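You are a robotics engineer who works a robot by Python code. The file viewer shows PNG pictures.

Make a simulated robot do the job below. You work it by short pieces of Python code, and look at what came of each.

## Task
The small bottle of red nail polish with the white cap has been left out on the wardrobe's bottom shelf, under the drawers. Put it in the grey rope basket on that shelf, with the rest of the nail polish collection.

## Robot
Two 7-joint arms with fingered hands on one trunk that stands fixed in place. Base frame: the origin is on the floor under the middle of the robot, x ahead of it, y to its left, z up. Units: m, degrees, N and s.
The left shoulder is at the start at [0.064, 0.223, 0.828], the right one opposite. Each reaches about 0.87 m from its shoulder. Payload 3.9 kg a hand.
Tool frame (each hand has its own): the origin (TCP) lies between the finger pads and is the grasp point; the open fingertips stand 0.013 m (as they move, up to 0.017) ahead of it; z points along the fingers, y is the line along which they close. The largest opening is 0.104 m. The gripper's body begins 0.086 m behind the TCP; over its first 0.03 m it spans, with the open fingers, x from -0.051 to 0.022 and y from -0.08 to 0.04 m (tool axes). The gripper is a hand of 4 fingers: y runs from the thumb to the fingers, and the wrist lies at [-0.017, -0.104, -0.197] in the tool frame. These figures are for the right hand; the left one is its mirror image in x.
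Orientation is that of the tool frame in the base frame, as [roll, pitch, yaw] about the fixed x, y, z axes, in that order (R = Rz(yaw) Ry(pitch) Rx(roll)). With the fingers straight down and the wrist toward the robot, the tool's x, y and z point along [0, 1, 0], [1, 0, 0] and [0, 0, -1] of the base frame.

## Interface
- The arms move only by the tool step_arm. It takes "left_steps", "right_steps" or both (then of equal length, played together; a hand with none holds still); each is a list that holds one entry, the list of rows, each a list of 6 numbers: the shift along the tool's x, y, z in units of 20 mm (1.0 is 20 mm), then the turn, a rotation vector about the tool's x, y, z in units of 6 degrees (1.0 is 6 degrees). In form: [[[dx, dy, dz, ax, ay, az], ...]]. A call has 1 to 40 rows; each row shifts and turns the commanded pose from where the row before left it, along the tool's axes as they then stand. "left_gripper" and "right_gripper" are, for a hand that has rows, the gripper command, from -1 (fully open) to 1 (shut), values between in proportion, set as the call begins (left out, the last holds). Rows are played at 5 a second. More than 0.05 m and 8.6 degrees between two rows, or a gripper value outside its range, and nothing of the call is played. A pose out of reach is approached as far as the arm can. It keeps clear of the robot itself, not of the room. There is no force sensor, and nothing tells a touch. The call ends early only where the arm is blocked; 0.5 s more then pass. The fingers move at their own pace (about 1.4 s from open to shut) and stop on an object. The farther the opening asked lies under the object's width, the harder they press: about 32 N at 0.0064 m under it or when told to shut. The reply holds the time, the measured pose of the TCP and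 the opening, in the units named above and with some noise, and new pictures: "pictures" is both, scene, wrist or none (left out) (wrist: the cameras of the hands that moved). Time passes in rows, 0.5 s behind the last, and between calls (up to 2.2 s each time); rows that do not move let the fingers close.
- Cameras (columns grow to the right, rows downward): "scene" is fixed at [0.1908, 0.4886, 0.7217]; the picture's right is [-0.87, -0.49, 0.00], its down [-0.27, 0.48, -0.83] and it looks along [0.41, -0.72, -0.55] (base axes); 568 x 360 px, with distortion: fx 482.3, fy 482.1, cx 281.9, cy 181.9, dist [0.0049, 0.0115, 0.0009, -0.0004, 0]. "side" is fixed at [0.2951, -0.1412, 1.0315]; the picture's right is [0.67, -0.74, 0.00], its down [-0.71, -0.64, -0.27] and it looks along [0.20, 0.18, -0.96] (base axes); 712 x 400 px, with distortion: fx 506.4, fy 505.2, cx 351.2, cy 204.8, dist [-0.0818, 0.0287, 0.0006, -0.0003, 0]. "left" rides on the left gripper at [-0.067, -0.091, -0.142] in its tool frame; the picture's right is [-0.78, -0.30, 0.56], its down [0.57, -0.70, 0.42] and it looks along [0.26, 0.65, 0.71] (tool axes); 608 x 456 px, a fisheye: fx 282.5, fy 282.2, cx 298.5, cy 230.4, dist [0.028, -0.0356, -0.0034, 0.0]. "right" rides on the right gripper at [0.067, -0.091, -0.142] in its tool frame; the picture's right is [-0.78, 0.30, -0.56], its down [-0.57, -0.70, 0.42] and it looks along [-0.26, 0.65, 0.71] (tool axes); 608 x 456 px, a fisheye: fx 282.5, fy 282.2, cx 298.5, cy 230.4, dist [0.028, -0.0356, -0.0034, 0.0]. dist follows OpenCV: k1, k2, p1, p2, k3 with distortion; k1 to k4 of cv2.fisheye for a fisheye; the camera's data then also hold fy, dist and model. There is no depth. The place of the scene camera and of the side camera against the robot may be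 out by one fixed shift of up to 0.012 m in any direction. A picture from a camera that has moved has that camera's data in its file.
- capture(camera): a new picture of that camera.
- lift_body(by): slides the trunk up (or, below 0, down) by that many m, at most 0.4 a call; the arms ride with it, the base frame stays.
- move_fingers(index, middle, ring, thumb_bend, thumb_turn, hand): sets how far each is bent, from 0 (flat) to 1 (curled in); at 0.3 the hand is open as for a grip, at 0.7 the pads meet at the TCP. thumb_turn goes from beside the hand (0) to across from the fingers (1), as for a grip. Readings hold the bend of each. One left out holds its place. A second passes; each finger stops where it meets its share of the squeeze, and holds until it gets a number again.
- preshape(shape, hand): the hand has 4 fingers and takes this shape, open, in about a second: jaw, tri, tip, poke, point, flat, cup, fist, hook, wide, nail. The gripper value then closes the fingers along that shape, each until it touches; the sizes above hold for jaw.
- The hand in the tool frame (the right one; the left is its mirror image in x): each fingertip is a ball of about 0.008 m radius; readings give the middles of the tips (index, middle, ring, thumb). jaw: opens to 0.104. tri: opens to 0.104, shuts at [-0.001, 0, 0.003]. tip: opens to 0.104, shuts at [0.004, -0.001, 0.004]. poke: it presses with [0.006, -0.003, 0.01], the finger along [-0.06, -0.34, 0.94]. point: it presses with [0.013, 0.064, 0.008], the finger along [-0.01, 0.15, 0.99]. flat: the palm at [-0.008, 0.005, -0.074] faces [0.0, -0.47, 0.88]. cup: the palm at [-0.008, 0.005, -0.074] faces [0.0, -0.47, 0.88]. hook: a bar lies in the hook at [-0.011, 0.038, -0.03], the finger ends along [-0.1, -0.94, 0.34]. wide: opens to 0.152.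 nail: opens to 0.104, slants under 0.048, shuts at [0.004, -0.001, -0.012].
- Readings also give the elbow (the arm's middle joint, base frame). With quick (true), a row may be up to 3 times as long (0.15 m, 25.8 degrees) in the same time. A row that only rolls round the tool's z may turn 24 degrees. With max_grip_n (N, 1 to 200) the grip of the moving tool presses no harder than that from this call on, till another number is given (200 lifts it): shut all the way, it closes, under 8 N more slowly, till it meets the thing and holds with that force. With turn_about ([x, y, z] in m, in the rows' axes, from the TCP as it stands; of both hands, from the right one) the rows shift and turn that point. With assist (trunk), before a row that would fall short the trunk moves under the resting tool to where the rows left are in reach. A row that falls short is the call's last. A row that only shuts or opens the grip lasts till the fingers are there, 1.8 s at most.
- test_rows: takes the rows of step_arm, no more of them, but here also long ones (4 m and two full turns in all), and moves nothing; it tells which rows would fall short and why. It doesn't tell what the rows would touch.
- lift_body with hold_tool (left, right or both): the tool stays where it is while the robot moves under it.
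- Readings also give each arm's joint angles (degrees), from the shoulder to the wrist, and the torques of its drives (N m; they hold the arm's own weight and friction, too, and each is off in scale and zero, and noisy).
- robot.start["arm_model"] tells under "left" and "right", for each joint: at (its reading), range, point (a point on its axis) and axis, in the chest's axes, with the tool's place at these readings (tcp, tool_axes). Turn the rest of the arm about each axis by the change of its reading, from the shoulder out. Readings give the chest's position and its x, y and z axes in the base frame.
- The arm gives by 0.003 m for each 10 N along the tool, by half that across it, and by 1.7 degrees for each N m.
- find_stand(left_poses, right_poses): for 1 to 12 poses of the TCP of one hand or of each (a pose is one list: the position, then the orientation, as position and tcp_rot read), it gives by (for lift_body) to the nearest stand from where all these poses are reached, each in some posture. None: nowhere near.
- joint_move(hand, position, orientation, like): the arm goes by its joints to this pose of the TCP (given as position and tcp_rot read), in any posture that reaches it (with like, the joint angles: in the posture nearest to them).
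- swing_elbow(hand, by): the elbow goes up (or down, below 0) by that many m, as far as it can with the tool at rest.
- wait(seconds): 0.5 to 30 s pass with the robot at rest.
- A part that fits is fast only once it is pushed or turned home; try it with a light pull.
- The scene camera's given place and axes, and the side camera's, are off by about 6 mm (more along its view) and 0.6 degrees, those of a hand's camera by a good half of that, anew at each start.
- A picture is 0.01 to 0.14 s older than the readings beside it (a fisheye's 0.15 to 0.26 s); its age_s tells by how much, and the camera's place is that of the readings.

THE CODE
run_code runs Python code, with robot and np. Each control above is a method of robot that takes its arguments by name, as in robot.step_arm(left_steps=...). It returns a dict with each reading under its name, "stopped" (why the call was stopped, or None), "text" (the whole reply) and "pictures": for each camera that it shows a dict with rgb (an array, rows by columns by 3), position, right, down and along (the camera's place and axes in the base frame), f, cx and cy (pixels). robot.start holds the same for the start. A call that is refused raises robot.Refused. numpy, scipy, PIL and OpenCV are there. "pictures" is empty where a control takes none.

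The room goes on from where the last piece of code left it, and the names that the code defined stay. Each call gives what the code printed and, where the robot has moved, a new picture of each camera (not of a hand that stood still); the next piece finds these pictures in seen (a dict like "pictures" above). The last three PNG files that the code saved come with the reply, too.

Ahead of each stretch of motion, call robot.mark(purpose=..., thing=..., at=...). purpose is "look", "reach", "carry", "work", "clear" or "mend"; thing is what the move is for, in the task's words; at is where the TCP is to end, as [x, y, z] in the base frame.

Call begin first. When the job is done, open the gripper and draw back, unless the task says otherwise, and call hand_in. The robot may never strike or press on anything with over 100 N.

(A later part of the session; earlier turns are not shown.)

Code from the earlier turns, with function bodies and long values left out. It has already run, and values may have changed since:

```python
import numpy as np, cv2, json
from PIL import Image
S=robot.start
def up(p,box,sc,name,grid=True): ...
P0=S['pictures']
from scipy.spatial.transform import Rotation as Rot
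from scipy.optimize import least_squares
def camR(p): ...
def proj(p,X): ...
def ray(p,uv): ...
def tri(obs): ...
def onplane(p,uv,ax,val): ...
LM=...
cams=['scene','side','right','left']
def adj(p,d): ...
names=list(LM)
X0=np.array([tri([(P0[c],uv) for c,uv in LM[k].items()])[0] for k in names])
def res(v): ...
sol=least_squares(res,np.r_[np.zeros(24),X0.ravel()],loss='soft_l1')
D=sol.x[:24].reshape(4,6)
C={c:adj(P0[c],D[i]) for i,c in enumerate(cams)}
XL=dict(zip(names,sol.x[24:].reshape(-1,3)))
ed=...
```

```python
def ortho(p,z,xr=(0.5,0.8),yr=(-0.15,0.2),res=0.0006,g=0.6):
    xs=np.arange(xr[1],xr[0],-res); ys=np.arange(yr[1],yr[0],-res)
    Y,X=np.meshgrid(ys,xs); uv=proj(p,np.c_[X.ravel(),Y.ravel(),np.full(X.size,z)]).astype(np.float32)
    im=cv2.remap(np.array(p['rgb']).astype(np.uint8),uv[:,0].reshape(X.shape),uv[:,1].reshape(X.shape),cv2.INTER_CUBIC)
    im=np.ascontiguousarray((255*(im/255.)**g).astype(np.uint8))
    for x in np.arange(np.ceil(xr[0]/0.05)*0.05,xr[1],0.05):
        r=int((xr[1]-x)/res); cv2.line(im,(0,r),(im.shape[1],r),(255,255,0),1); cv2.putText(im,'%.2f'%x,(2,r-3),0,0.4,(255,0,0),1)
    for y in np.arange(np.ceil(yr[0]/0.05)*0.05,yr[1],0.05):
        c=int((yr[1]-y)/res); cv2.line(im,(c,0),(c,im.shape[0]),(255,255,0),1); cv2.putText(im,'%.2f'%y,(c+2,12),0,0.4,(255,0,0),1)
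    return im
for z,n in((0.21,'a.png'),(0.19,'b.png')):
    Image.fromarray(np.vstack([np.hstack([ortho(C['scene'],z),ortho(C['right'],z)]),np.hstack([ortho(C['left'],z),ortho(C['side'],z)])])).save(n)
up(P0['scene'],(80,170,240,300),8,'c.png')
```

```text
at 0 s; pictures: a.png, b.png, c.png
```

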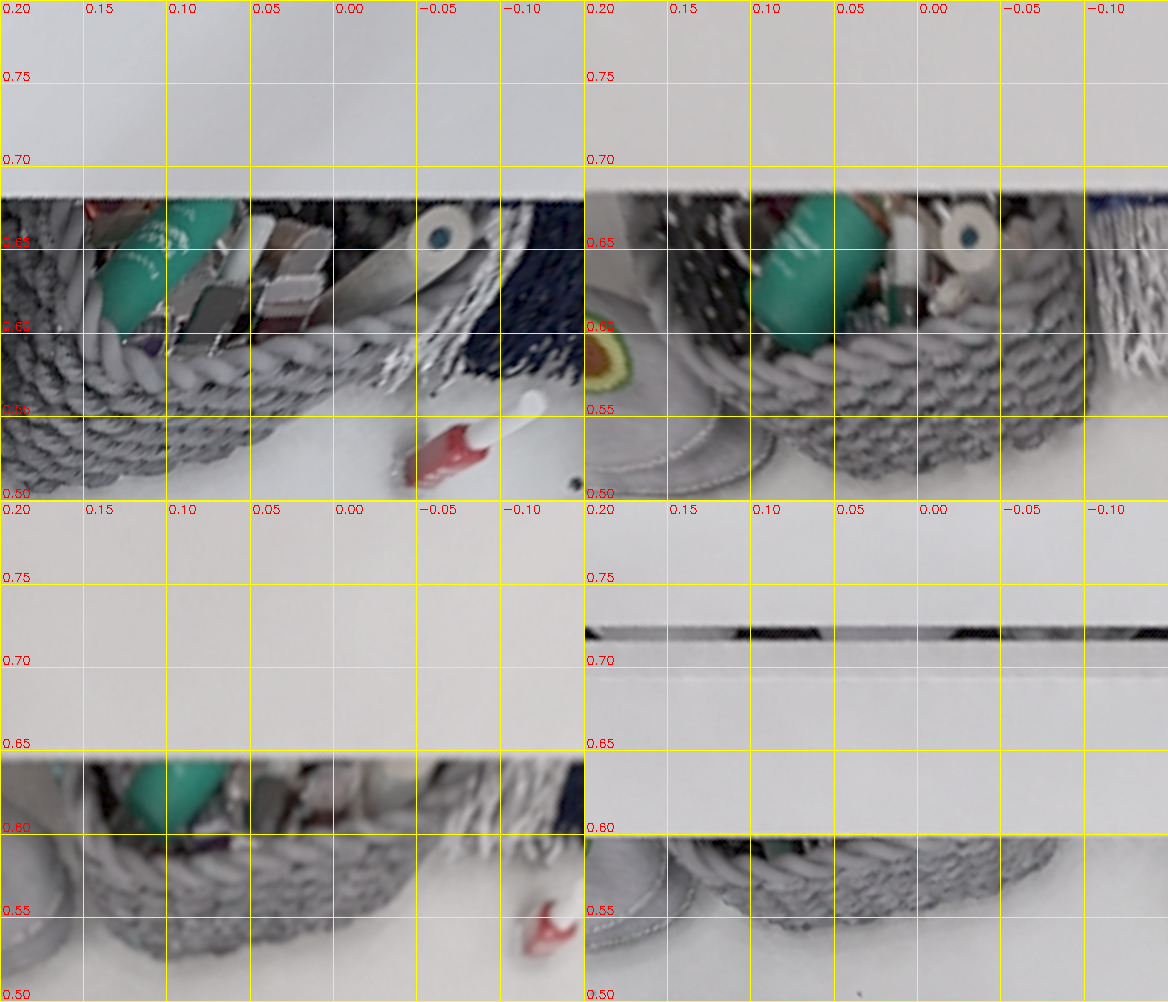

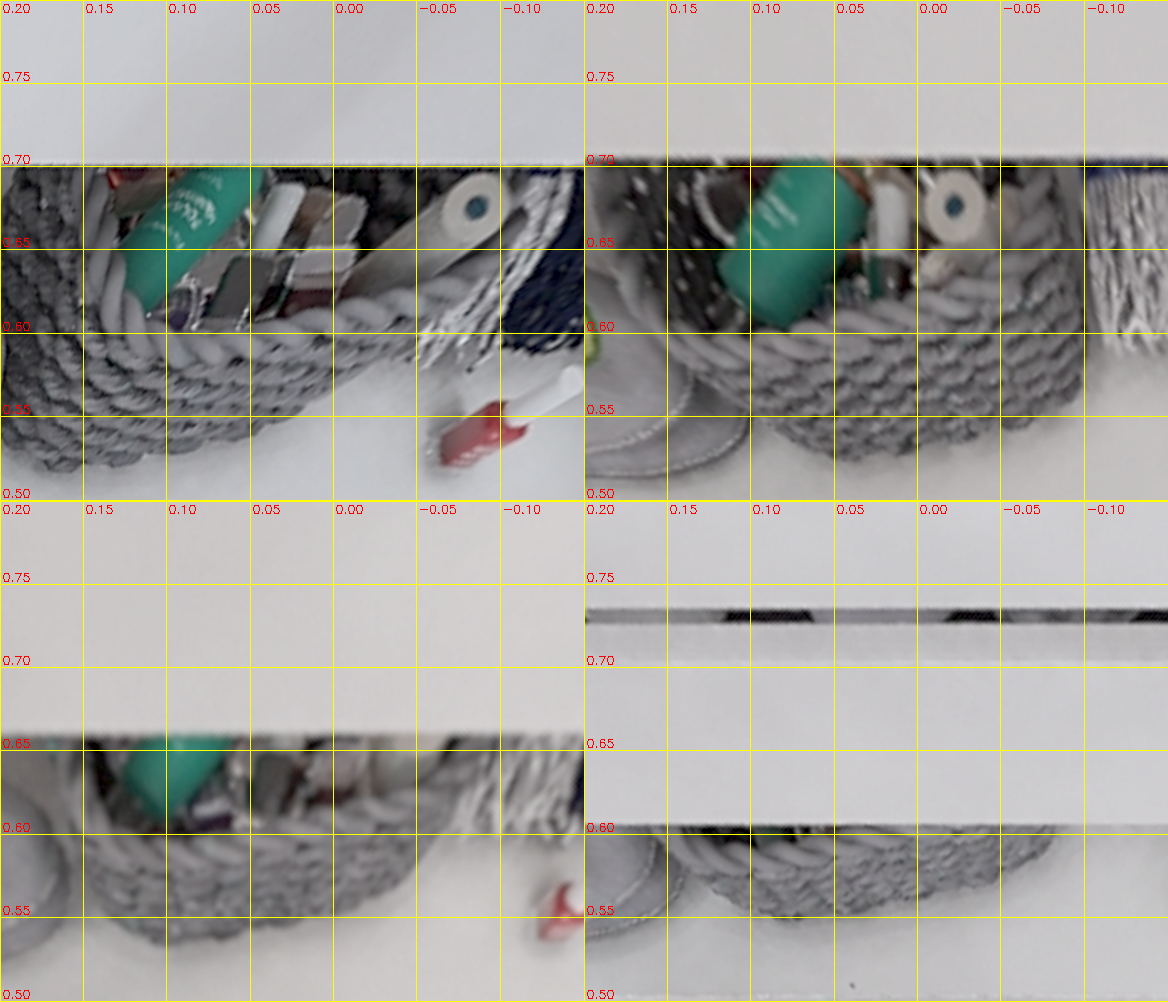

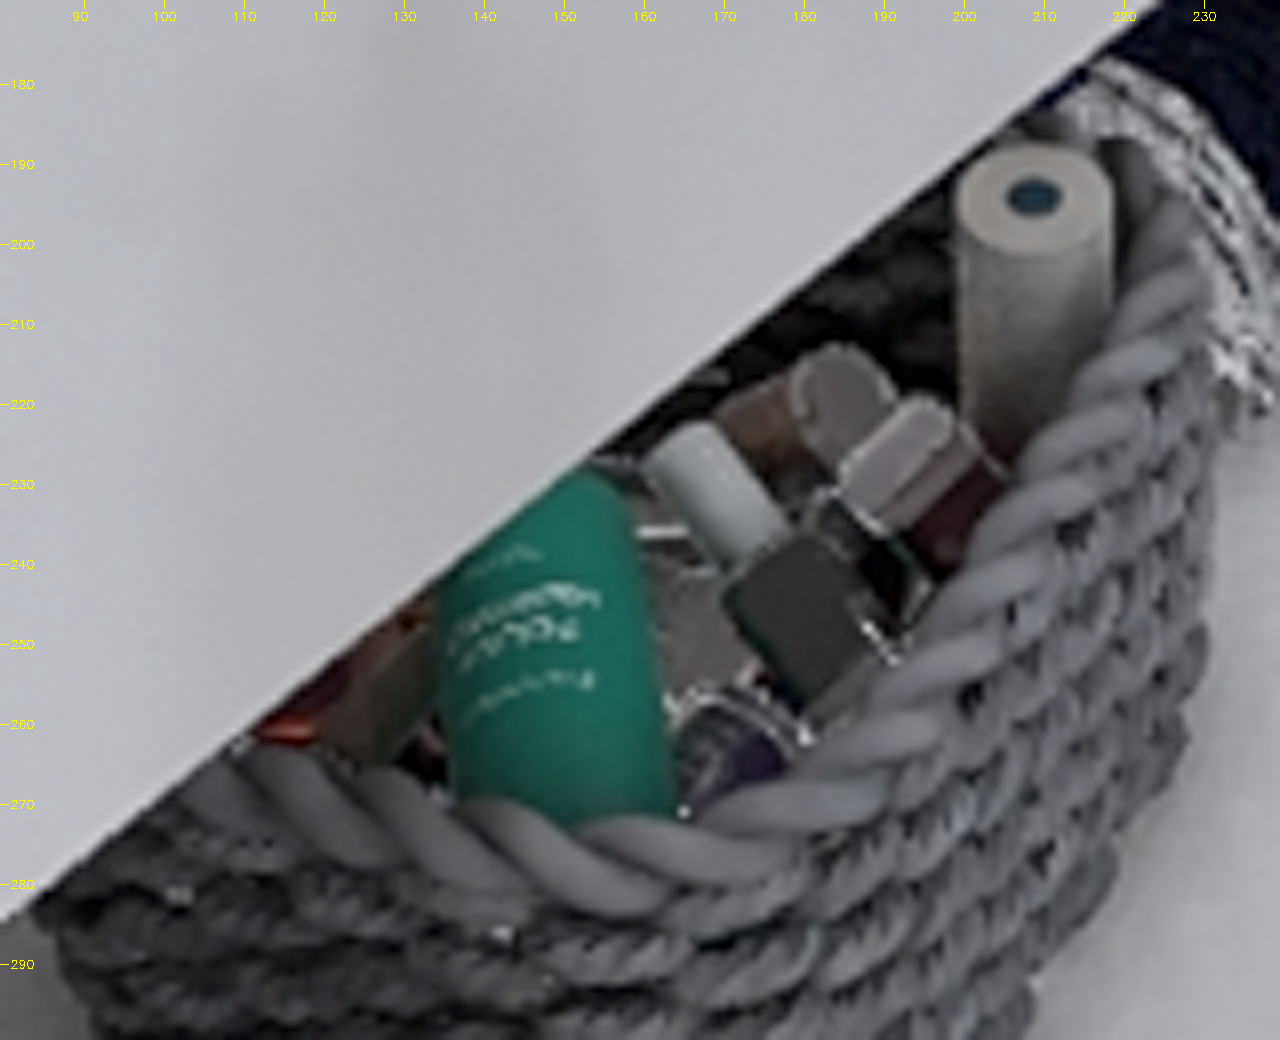

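```python
# door bottom edge
de={'scene':[(338,207),(372,212.5),(432,224),(470,231)],'right':[(233,310),(222,380),(208,450)],'side':[(503,326),(500,345)],'left':[(560,181),(579,194),(603,220)]}
for z in (0.0,0.02,0.04):
    print(z)
    for c in de: print('  ',c,[np.round(onplane(C[c],uv,2,z)[:2],3).tolist() for uv in de[c]])
# shelf front edge, side wall
print('shelf edge',[np.round(onplane(C['scene'],uv,2,0.088),3) for uv in [(330,197),(260,285),(205,355),(280,178)]])
# bottle
for c,uv in (('scene',(272,209.5)),('scene',(274.5,214)),('scene',(274.5,229)),('scene',(264,211)),('scene',(280,209)),('scene',(267.4,195)),('scene',(276.5,195))):
    p=C[c]; v=ray(p,uv); n=XL['cap']-p['position']; n[2]=0; t=((XL['cap']-p['position'])@n)/(v@n); print(uv,p['position']+t*v)
up(P0['side'],(0,200,420,400),3,'a.png')
up(P0['right'],(0,280,300,456),4,'b.png')
def pose(yaw,pitch,roll=0):
    # wrist axis heading yaw (left +), pitched down, index side up
    a=np.array([0,0.6018,0.7987]); x=np.array([1.,0,0]); b=np.cross(x,a)  # a fwd, x up, b left
    T=np.array([a,b,x])   # tool -> (fwd,left,up)
    return Rot.from_euler('ZYX',[yaw,pitch,roll],degrees=True).as_matrix()@T
def rpy(R): return Rot.from_matrix(R).as_euler('xyz',degrees=True)
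for pg,pp in ((30,15),(35,10),(25,20)):
    print(robot.find_stand(right_poses=[[0.593,-0.178,0.148,*rpy(pose(0,pg))],[0.63,0.02,0.27,*rpy(pose(10,pp))]])['text'])
```

```text
0.0
   scene [[0.542, -0.408], [0.461, -0.429], [0.322, -0.457], [0.239, -0.474]]
   right [[0.526, -0.344], [0.373, -0.387], [0.216, -0.418]]
   side [[0.525, -0.338], [0.492, -0.356]]
   left [[0.527, -0.37], [0.462, -0.389], [0.36, -0.399]]
0.02
   scene [[0.532, -0.383], [0.453, -0.403], [0.319, -0.43], [0.238, -0.447]]
   right [[0.519, -0.339], [0.371, -0.38], [0.219, -0.41]]
   side [[0.52, -0.334], [0.488, -0.352]]
   left [[0.521, -0.356], [0.458, -0.374], [0.359, -0.385]]
0.04
   scene [[0.522, -0.358], [0.446, -0.377], [0.315, -0.403], [0.237, -0.42]]
   right [[0.511, -0.334], [0.368, -0.374], [0.222, -0.403]]
   side [[0.516, -0.33], [0.484, -0.347]]
   left [[0.514, -0.342], [0.453, -0.36], [0.357, -0.37]]
shelf edge [array([ 0.529, -0.323,  0.088]), array([ 0.524, -0.019,  0.088]), array([0.521, 0.145, 0.088]), array([ 0.664, -0.334,  0.088])]
(272, 209.5) [ 0.5932 -0.1781  0.1242]
(274.5, 214) [ 0.5889 -0.1807  0.1126]
(274.5, 229) [ 0.5892 -0.1805  0.0734]
(264, 211) [ 0.6071 -0.1698  0.1207]
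(280, 209) [ 0.5793 -0.1864  0.1252]
(267.4, 195) [ 0.6007 -0.1736  0.1603]
(276.5, 195) [ 0.5852 -0.1829  0.16  ]
by: -0.2
by: None
by: -0.2
at 0 s; pictures: scene, side, a.png, b.png
```

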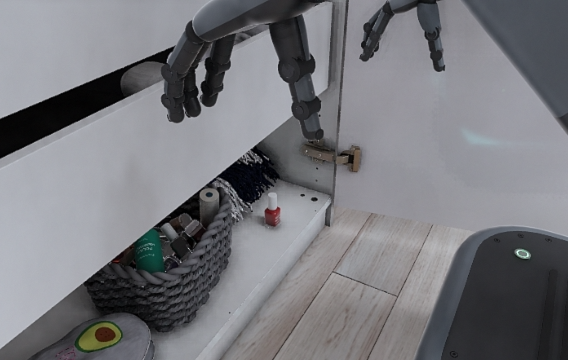

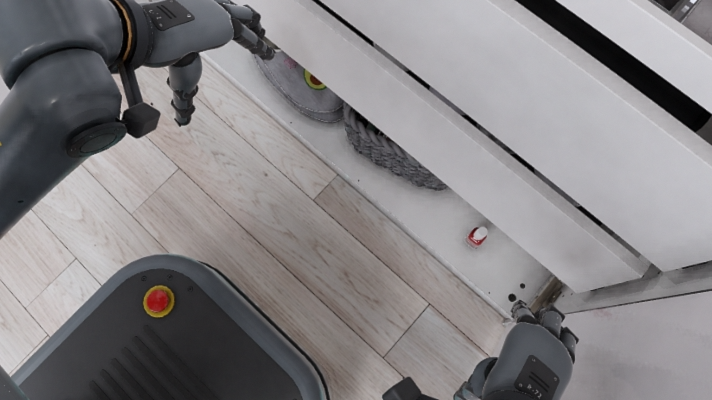

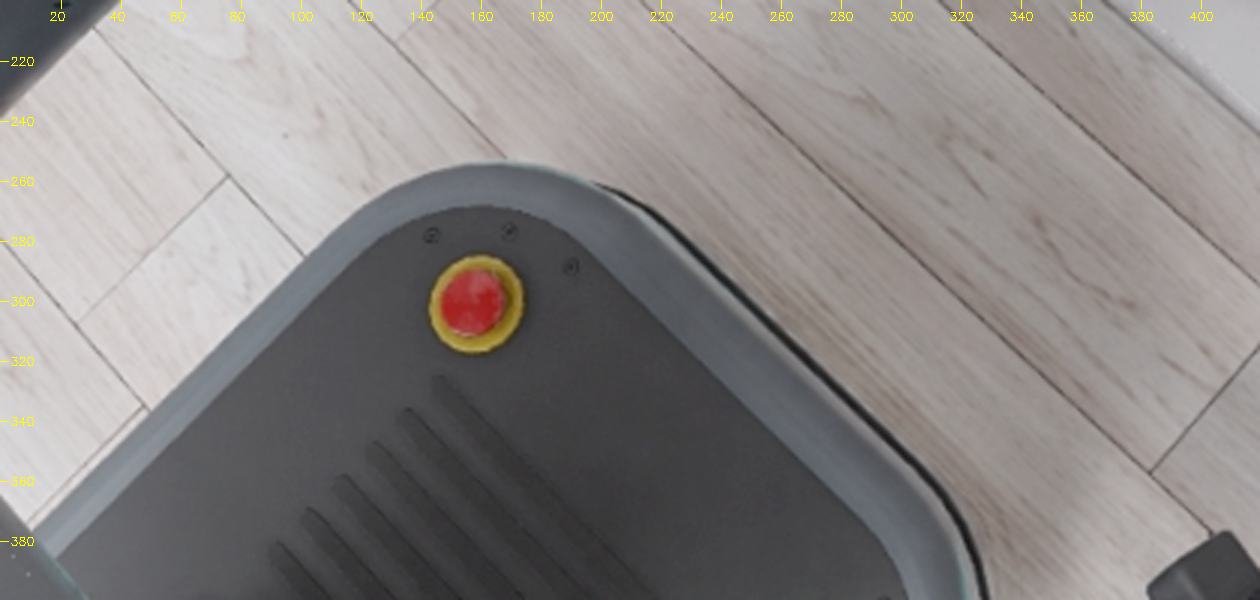

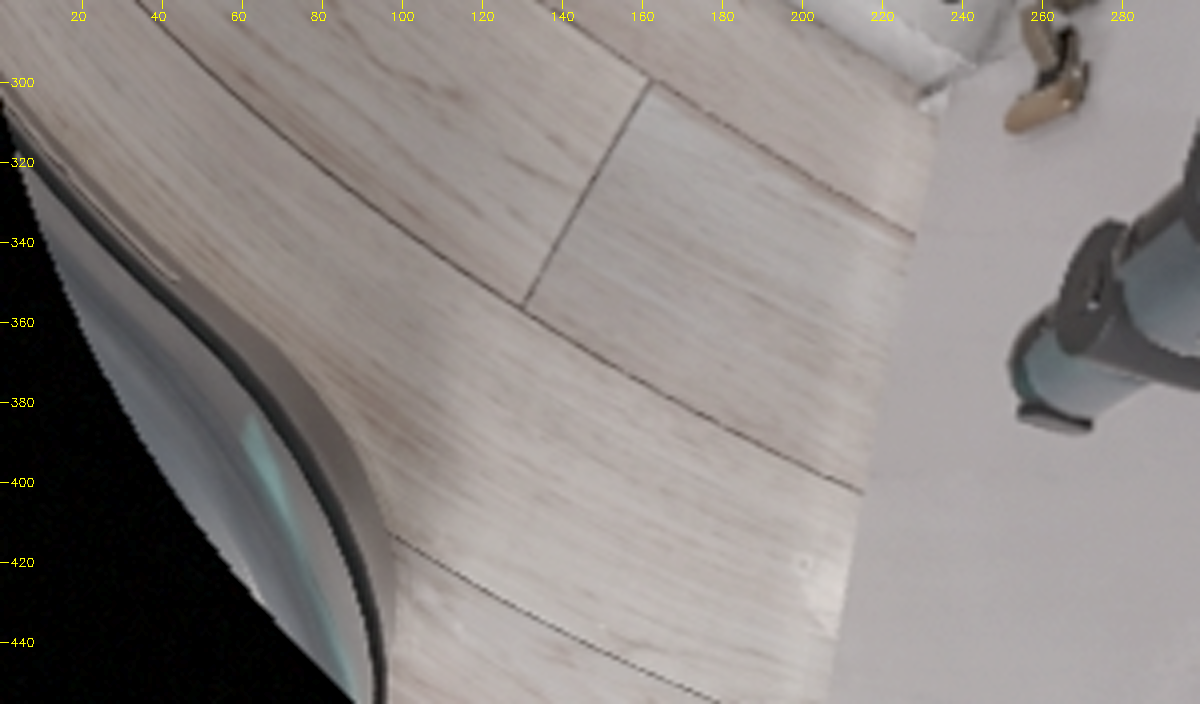

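```python
m=dict(C['scene']); F=np.array([1,-1,1])
for a in('position','right','down','along'): m[a]=C['scene'][a]*F
for u1,u2 in zip([(143.5,278),(169,276.5),(190,288.5)],[(548,239.5),(520,235.5),(496,239.5)]):
    print(tri([(C['side'],u1),(m,u2)]))
for z in (0.26,0.2):
  print([np.round(onplane(C['side'],uv,2,z),3) for uv in [(60,340),(260,320),(160,254)]])
AM=S['arm_model']['right']
def fk(q,chest=np.array([0,0,0.827]),AM=AM):
    R=np.eye(3); t=np.zeros(3); pts=[]
    for i in range(7):
        p=np.array(AM['point'][i]); a=np.array(AM['axis'][i]); a=a/np.linalg.norm(a)
        pts.append(R@p+t+chest)
        Ri=Rot.from_rotvec(a*np.radians(q[i]-AM['at'][i])).as_matrix()
        t=t+R@(p-Ri@p); R=R@Ri
    return R@np.array(AM['tcp'])+t+chest, R@np.array(AM['tool_axes']).T, np.array(pts)
rg=np.array(AM['range'])
def ik(p,R,q0,chest,w=0.002):
    def f(q):
        a,b,_=fk(q,chest); return np.r_[(a-p)*100,Rot.from_matrix(b@R.T).as_rotvec()*20,(q-q0)*w]
    s=least_squares(f,np.clip(q0,rg[:,0]+1.01,rg[:,1]-1.01),bounds=(rg[:,0]+1,rg[:,1]-1)); return s.x,np.linalg.norm(s.fun[:6])
from scipy.spatial.transform import Slerp
def interp(way,ds=0.02,da=5):
    out=[]
    for (p0,R0),(p1,R1) in zip(way[:-1],way[1:]):
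        p0=np.array(p0,float);p1=np.array(p1,float)
        n=int(np.ceil(max(np.linalg.norm(p1-p0)/ds,np.degrees(Rot.from_matrix(R0.T@R1).magnitude())/da,1)))
        sl=Slerp([0,1],Rot.from_matrix([R0,R1]))
        for k in range(1,n+1): out.append((p0+(p1-p0)*k/n,sl(k/n).as_matrix()))
    return out
R0=Rot.from_euler('xyz',S['right_tcp_rot'],degrees=True).as_matrix()
for by in (-0.16,-0.2,-0.24):
    ch=np.array([0,0,0.827+by]); q=np.array(AM['at'])
    way=[(np.array(S['right_position'])+[0,0,by],R0),([0.5,-0.19,0.19],pose(10,30)),([0.593,-0.178,0.148],pose(10,30)),([0.53,-0.12,0.27],pose(15,20)),([0.55,0.0,0.28],pose(20,15)),([0.64,0.03,0.27],pose(20,15))]
    print(by)
    for w0,w1 in zip(way[:-1],way[1:]):
        for p,R in interp([w0,w1],0.04,10): q,e=ik(p,R,q,ch)
        pts=fk(q,ch)[2]; print('  ',np.round(q),round(e,3),'elbow',pts[3].round(3),'wrist',pts[5].round(3))
```

```text
(array([0.1366, 0.1672, 0.2504]), [array([-8.7,  7.2]), array([-12.9,  -1.8])])
(array([0.1713, 0.1331, 0.2677]), [array([-7.3,  5.8]), array([-10.5,  -1.4])])
(array([0.191 , 0.0912, 0.2812]), [array([-2.8,  2.1]), array([-4. , -0.5])])
[array([0.005, 0.186, 0.26 ]), array([ 0.232, -0.014,  0.26 ]), array([0.198, 0.17 , 0.26 ])]
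[array([-0.017,  0.212,  0.2  ]), array([ 0.227, -0.004,  0.2  ]), array([0.19 , 0.195, 0.2  ])]
-0.16
   [-23.  -3.  -7. 103.  20. -24.  62.] 0.0 elbow [-0.018 -0.199  0.39 ] wrist [ 0.31  -0.259  0.285]
   [ -3.  -4.  -1.  79.  20. -18.  62.] 0.0 elbow [ 0.084 -0.2    0.378] wrist [ 0.403 -0.247  0.243]
   [-22.  -6. -14. 109.  18. -22.  61.] 0.0 elbow [-0.009 -0.185  0.389] wrist [ 0.334 -0.209  0.329]
   [-18. -16. -20.  99.  13. -15.  56.] 0.0 elbow [ 0.019 -0.134  0.395] wrist [ 0.358 -0.107  0.321]
   [  3. -21.  -9.  78.  12. -12.  56.] 0.0 elbow [ 0.114 -0.114  0.401] wrist [ 0.448 -0.077  0.311]
-0.2
   [-25.  -5.  -7. 111.  16. -30.  65.] 0.0 elbow [-0.025 -0.191  0.353] wrist [ 0.31  -0.259  0.285]
   [ -6.  -6.  -1.  88.  15. -25.  65.] 0.0 elbow [ 0.072 -0.192  0.338] wrist [ 0.403 -0.247  0.243]
   [-23.  -7. -14. 116.  14. -28.  64.] 0.0 elbow [-0.013 -0.177  0.351] wrist [ 0.334 -0.209  0.329]
   [-19. -18. -22. 105.   7. -21.  60.] 0.0 elbow [ 0.013 -0.123  0.36 ] wrist [ 0.358 -0.107  0.321]
   [  2. -22. -11.  84.   3. -17.  65.] 0.001 elbow [ 0.106 -0.109  0.362] wrist [ 0.448 -0.077  0.311]
-0.24
   [-26.  -5.  -8. 118.  13. -36.  68.] 0.0 elbow [-0.03  -0.187  0.315] wrist [ 0.31  -0.259  0.285]
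   [ -7.  -7.  -2.  96.  11. -31.  69.] 0.0 elbow [ 0.064 -0.189  0.299] wrist [ 0.403 -0.247  0.243]
   [-23.  -8. -15. 121.  10. -34.  67.] 0.0 elbow [-0.012 -0.172  0.312] wrist [ 0.334 -0.209  0.329]
   [-20. -19. -24. 111.   1. -26.  64.] 0.0 elbow [ 0.011 -0.117  0.322] wrist [ 0.358 -0.107  0.321]
   [  1. -22. -14.  90.  -3. -22.  71.] 0.0 elbow [ 0.103 -0.108  0.322] wrist [ 0.448 -0.077  0.311]
at 0 s; pictures: none, as the robot has not moved
```

```python
def fs(L):
    return robot.find_stand(right_poses=[[*p,*rpy(R)] for p,R in L])['by']
for yaw in (0,15,30):
    print('pick',yaw,[fs([([0.593,-0.178,0.148],pose(yaw,pt))]) for pt in (15,25,35)])
for yaw in (0,15,30,45):
    print('place',yaw,[fs([([0.64,0.03,0.26],pose(yaw,pt))]) for pt in (5,15,25)],[fs([([0.55,0.0,0.285],pose(yaw,pt))]) for pt in (5,15,25)])
```

```text
pick 0 [-0.2, -0.2, -0.1]
pick 15 [-0.2, -0.2, -0.2]
pick 30 [-0.2, -0.2, -0.2]
place 0 [-0.2, -0.2, -0.1] [-0.1, -0.2, -0.1]
place 15 [-0.2, -0.2, -0.2] [-0.2, -0.1, -0.1]
place 30 [-0.2, -0.2, -0.2] [-0.2, -0.2, -0.1]
place 45 [-0.2, -0.2, -0.2] [-0.2, -0.2, -0.2]
at 0 s; pictures: scene, side
```

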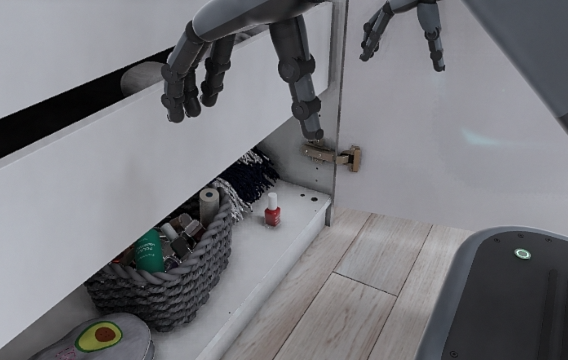

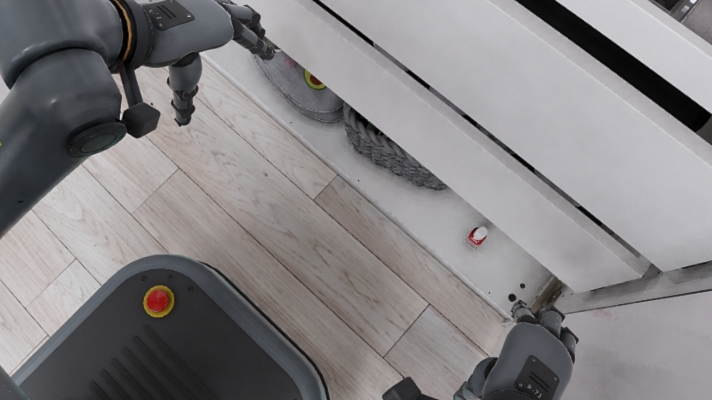

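```python
robot.mark(purpose="reach",thing="small bottle of red nail polish",at=[0.593,-0.178,0.148])
r=robot.lift_body(by=-0.18); print(r['text'])
```

```text
time: 2.8
left_position: [0.4102, 0.1564, 0.3399]
left_tcp_rot: [179.9, 0.0, 90.1]
left_finger_gap: 0.1037
left_shape: jaw
left_bend: [0.3, 0.3, 0.3, 0.3, 0.98]
left_fingertips: [[-0.0118, 0.0591, 0.0027], [0.0108, 0.0606, 0.0041], [0.0358, 0.0599, -0.0004], [0.0, -0.0598, 0.0007]]
left_joint angles: [-15.6, 7.9, -29.3, 139.7, -15.2, -88.5, 21.4]
left_joint torques: [3.28, -0.23, -0.2, 6.99, -0.9, 0.83, 0.15]
left_elbow: [0.015, 0.2481, 0.362]
right_position: [0.3944, -0.2657, 0.2645]
right_tcp_rot: [-179.9, 0.0, 90.0]
right_finger_gap: 0.1037
right_shape: jaw
right_bend: [0.3, 0.3, 0.3, 0.3, 0.98]
right_fingertips: [[0.0122, 0.059, 0.0028], [-0.0107, 0.0605, 0.0038], [-0.0356, 0.06, -0.0001], [-0.0008, -0.0602, 0.001]]
right_joint angles: [-27.6, 39.8, -16.8, 137.1, 6.3, -63.4, 34.8]
right_joint torques: [1.39, 2.32, 3.85, 8.73, -1.77, 0.89, 0.08]
right_elbow: [-0.0359, -0.3955, 0.4409]
trunk travel left (down, up): [-0.1, 0.84]
chest position: [-0.0002, 0.0003, 0.6487]
chest axes: [[1.0, 0.0, -0.0001], [0.0, 1.0, 0.0001], [0.0001, -0.0001, 1.0]]
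at 3 s; pictures: scene, right, left, side
```

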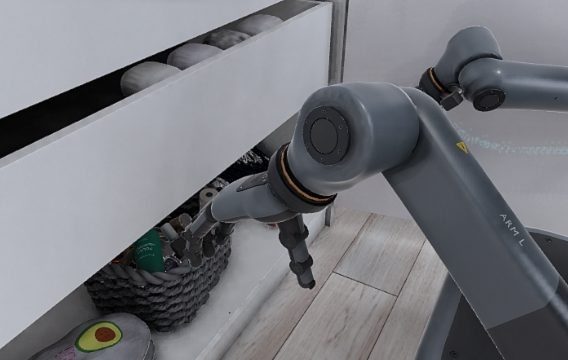

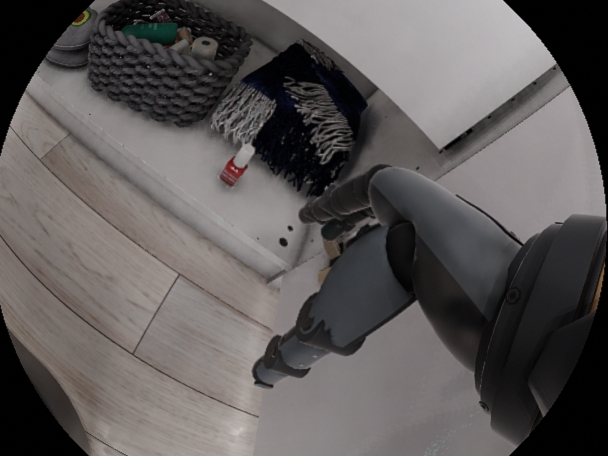

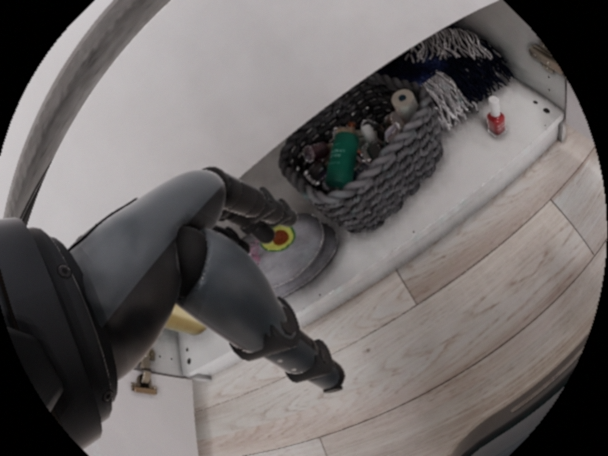

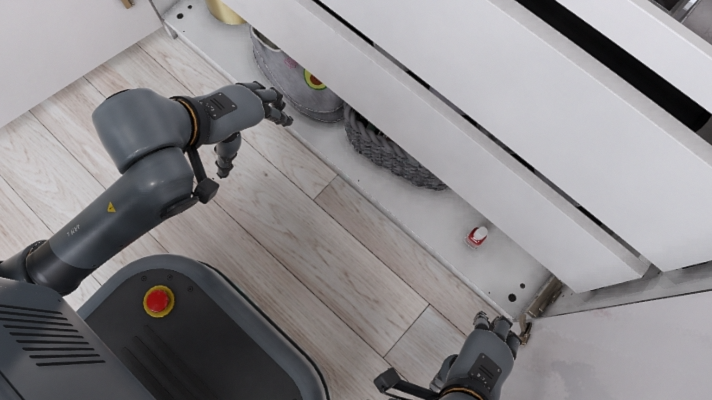

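```python
def avg(cam,n=8):
    ps=[robot.capture(camera=cam)['pictures'][cam] for i in range(n)]
    p=dict(ps[0]); p['rgb']=np.mean([np.array(q['rgb'],float) for q in ps],0)
    for a in('position','right','down','along'): p[a]=np.mean([q[a] for q in ps],0)
    return p
L1=avg('left'); R1=avg('right')
def upg(p,box,sc,name,g=0.55):
    q=dict(p); q['rgb']=255*(np.array(p['rgb'])/255.)**(g/0.75); up(q,box,sc,name)
upg(L1,(270,60,455,240),7,'a.png')
upg(R1,(80,0,270,140),7,'b.png')
upg(R1,(200,125,310,260),9,'c.png',0.8)
```

```text
at 3 s; pictures: a.png, b.png, c.png
```

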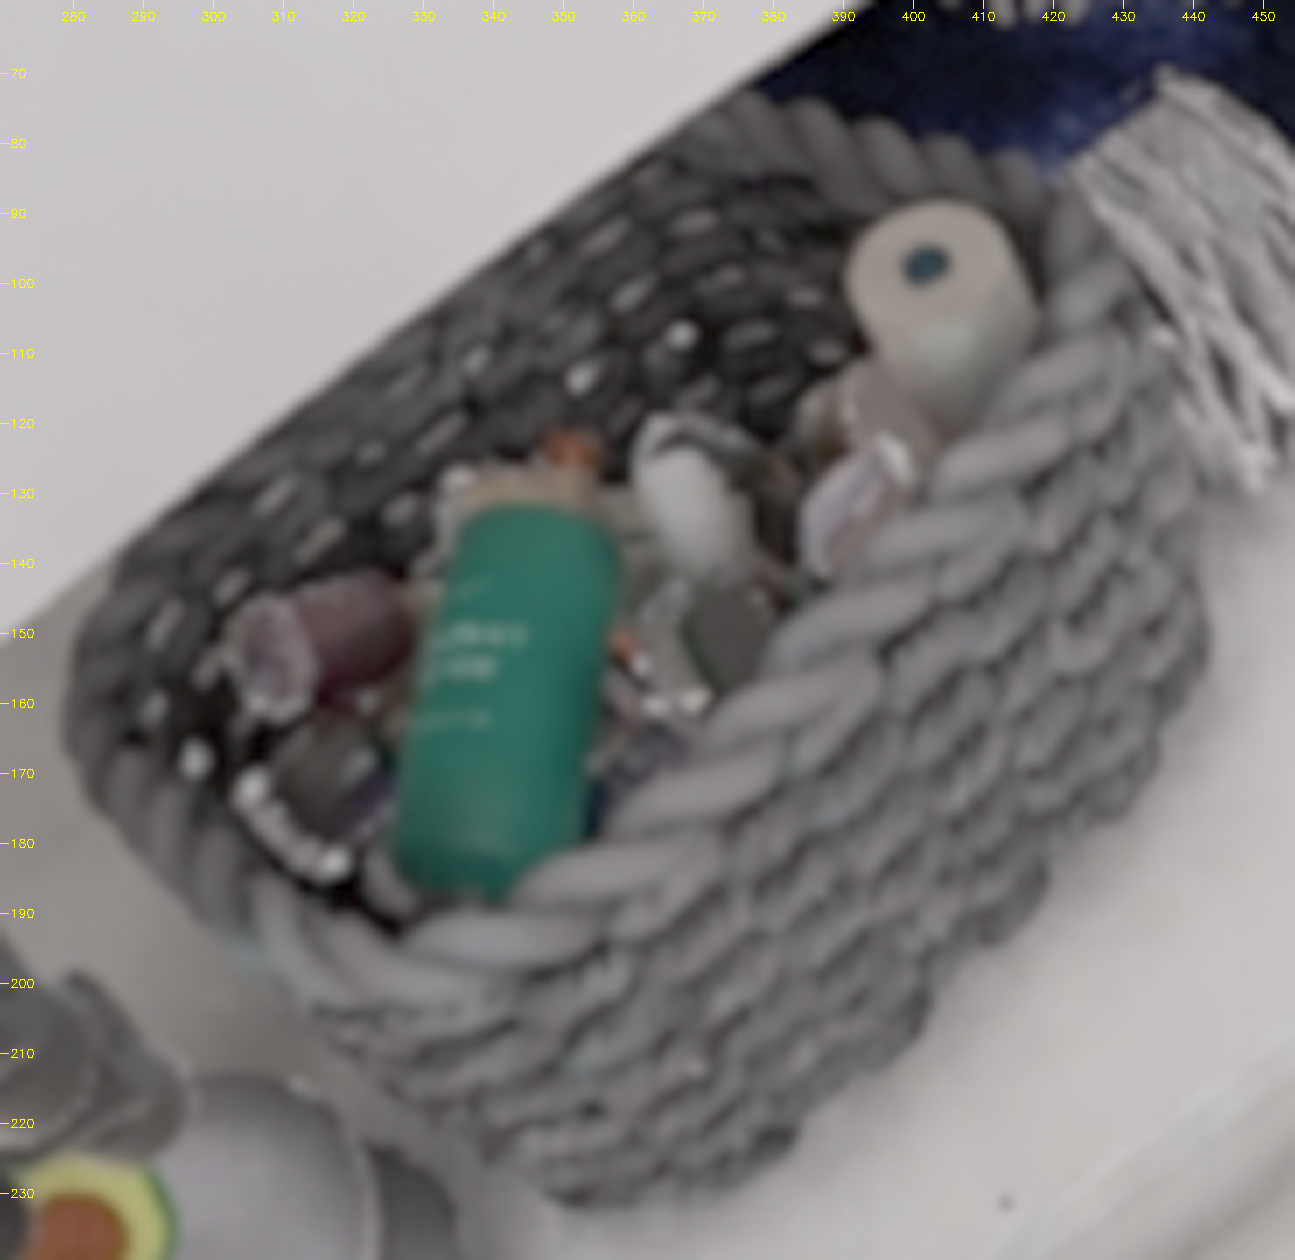

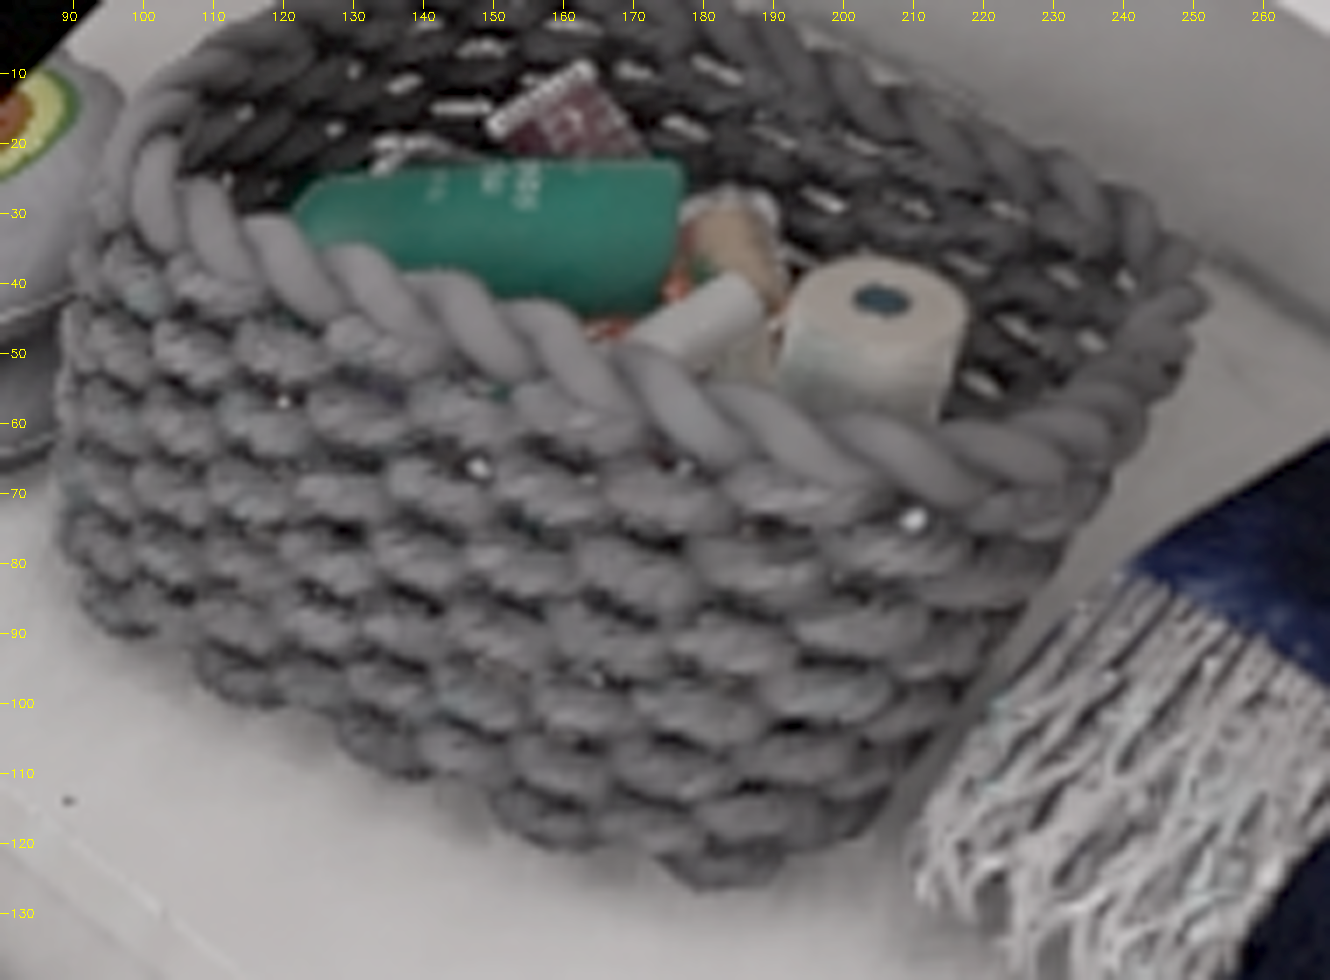

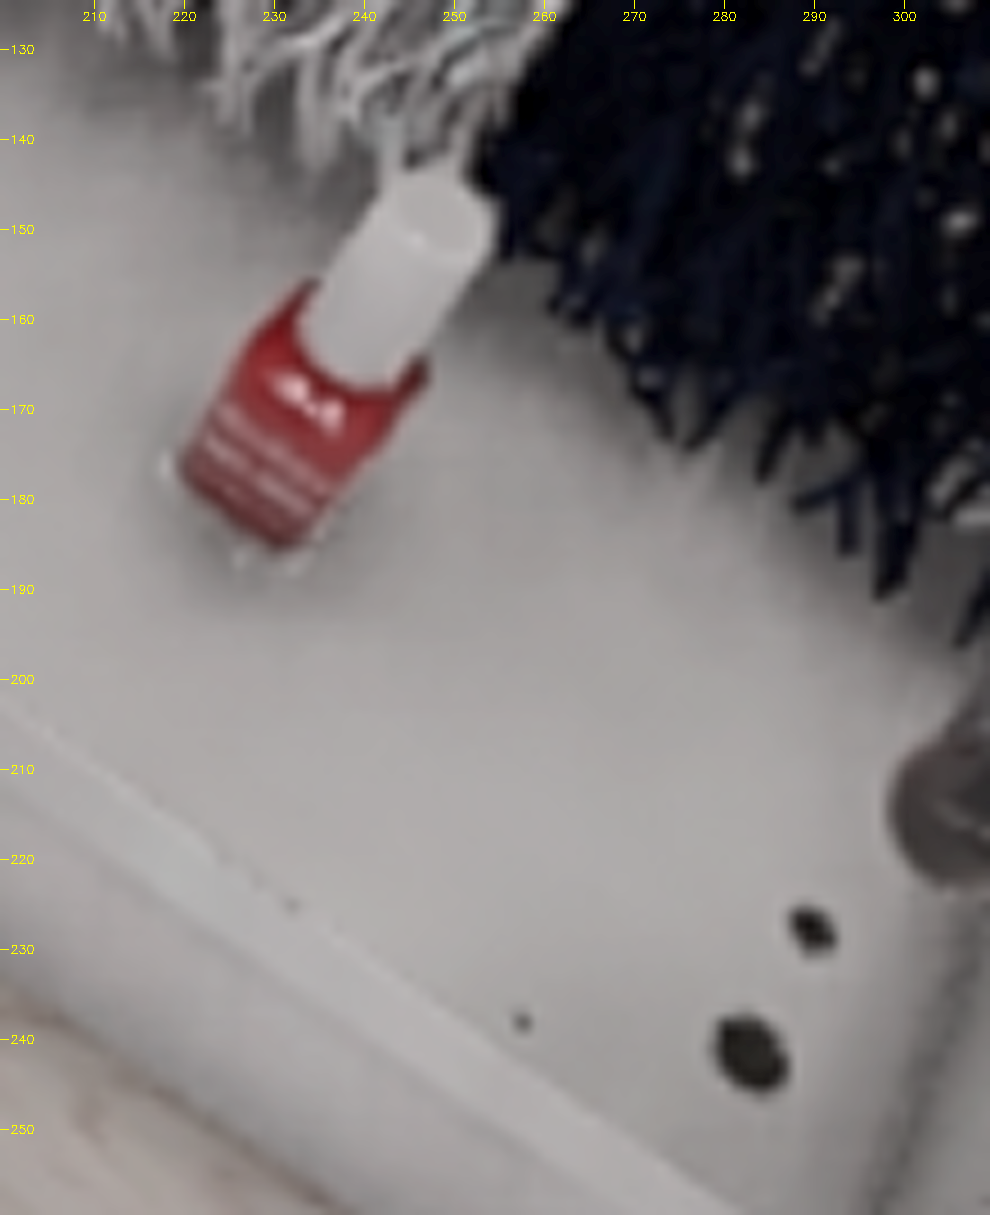

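```python
Rl0=Rot.from_euler('xyz',S['left_tcp_rot'],degrees=True).as_matrix()
C['L1']=adj(L1,D[3]); C['R1']=adj(R1,D[2])
O={'cap':dict(scene=(272,194.3),side=(482,230.8),R1=(248.5,148.3),right=(205.7,212.7)),
'big':dict(scene=(313.8,198.8),side=(511.6,297.0),R1=(283,241.6)),
'dot2':dict(scene=(229,312.2),side=(358,180),R1=(89.3,114),L1=(413.2,231.2)),
'roll':dict(scene=(208.6,194),right=(168.7,130.3),L1=(401.8,97.3),R1=(205.5,42.5)),
'whitecap_top':dict(scene=(164,224),right=(158,117.5),L1=(365,126),R1=(186,41)),
'whitecap_base':dict(scene=(174,238),right=(144,125),L1=(372,141)),
'greytext':dict(scene=(147,247),right=(129,104),L1=(337,152),R1=(152,25)),
'green_far':dict(L1=(347,132),right=(150,106),R1=(177,28)),
'pinkbase':dict(scene=(191.5,225),L1=(391,131),right=(149,136)),
'plum':dict(L1=(308,153),R1=(156.5,13)),
'tan':dict(L1=(343,128),R1=(184,31)),
'greenbody':dict(scene=(179,247),L1=(374,150),left=(406,207)),
'purple':dict(scene=(172,263),left=(396,225)),
'pink2':dict(scene=(185,219),L1=(394,117)),
'brown':dict(scene=(174,222),L1=(386,120)),
}
for k,o in O.items(): print(k,*tri([(C[c],uv) for c,uv in o.items()]))
kw=dict(xr=(0.53,0.83),yr=(-0.13,0.2),res=0.0005,g=0.5)
for z,n in((0.215,'a.png'),(0.18,'b.png'),(0.15,'c.png')):
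    Image.fromarray(np.vstack([np.hstack([ortho(C['scene'],z,**kw),ortho(C['right'],z,**kw)]),np.hstack([ortho(C['L1'],z,**kw),ortho(C['R1'],z,**kw)])])).save(n)
```

```text
cap [ 0.593  -0.1785  0.1613] [array([-0. ,  0.1]), array([0.2, 0.3]), array([-0.2, -0.2]), array([ 0. , -0.1])]
big [ 0.5579 -0.3005  0.0863] [array([0.1, 0.1]), array([ 0.1, -0. ]), array([ 0. , -0.2])]
dot2 [0.5352 0.0605 0.0889] [array([0.1, 0.6]), array([0.2, 0.4]), array([-0. , -0.5]), array([-0.1, -0.5])]
roll [ 0.6376 -0.0398  0.2307] [array([-0.1,  0.6]), array([-0.1,  0.2]), array([-0.2, -1. ]), array([-0.2, -0. ])]
whitecap_top [0.6926 0.0201 0.1843] [array([0.4, 0.6]), array([-0.2, -0.1]), array([-0.6, -1. ]), array([-0.1,  0.4])]
whitecap_base [0.6635 0.0298 0.1736] [array([ 0.5, -0. ]), array([0.1, 0.5]), array([-1.2, -0.1])]
greytext [0.6705 0.0848 0.1916] [array([0.4, 0.4]), array([ 0.2, -0.3]), array([-0.2, -0.1]), array([-0. ,  0.1])]
green_far [0.697  0.0503 0.1931] [array([-0.4, -1. ]), array([-0.4, -0.2]), array([-0.4,  1. ])]
pinkbase [ 0.6452 -0.0011  0.1837] [array([2.2, 1.7]), array([-1.4, -0.2]), array([ 1.4, -1.2])]
plum [0.7224 0.1253 0.1874] [array([-0.2, -0.3]), array([-0.2,  0.2])]
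tan [0.7235 0.05   0.1826] [array([0. , 0.1]), array([ 0.1, -0. ])]
greenbody [0.6495 0.0356 0.1644] [array([ 0.4, -0.3]), array([0.4, 0.9]), array([-0.6, -0.6])]
purple [0.6283 0.075  0.1668] [array([1.7, 1. ]), array([-1.1, -1.1])]
pink2 [ 0.6937 -0.0331  0.1598] [array([0. , 0.1]), array([-0.1, -0.1])]
brown [ 0.7117 -0.0227  0.1513] [array([0.3, 0.7]), array([-0.3, -0.8])]
at 3 s; pictures: a.png, b.png, c.png
```

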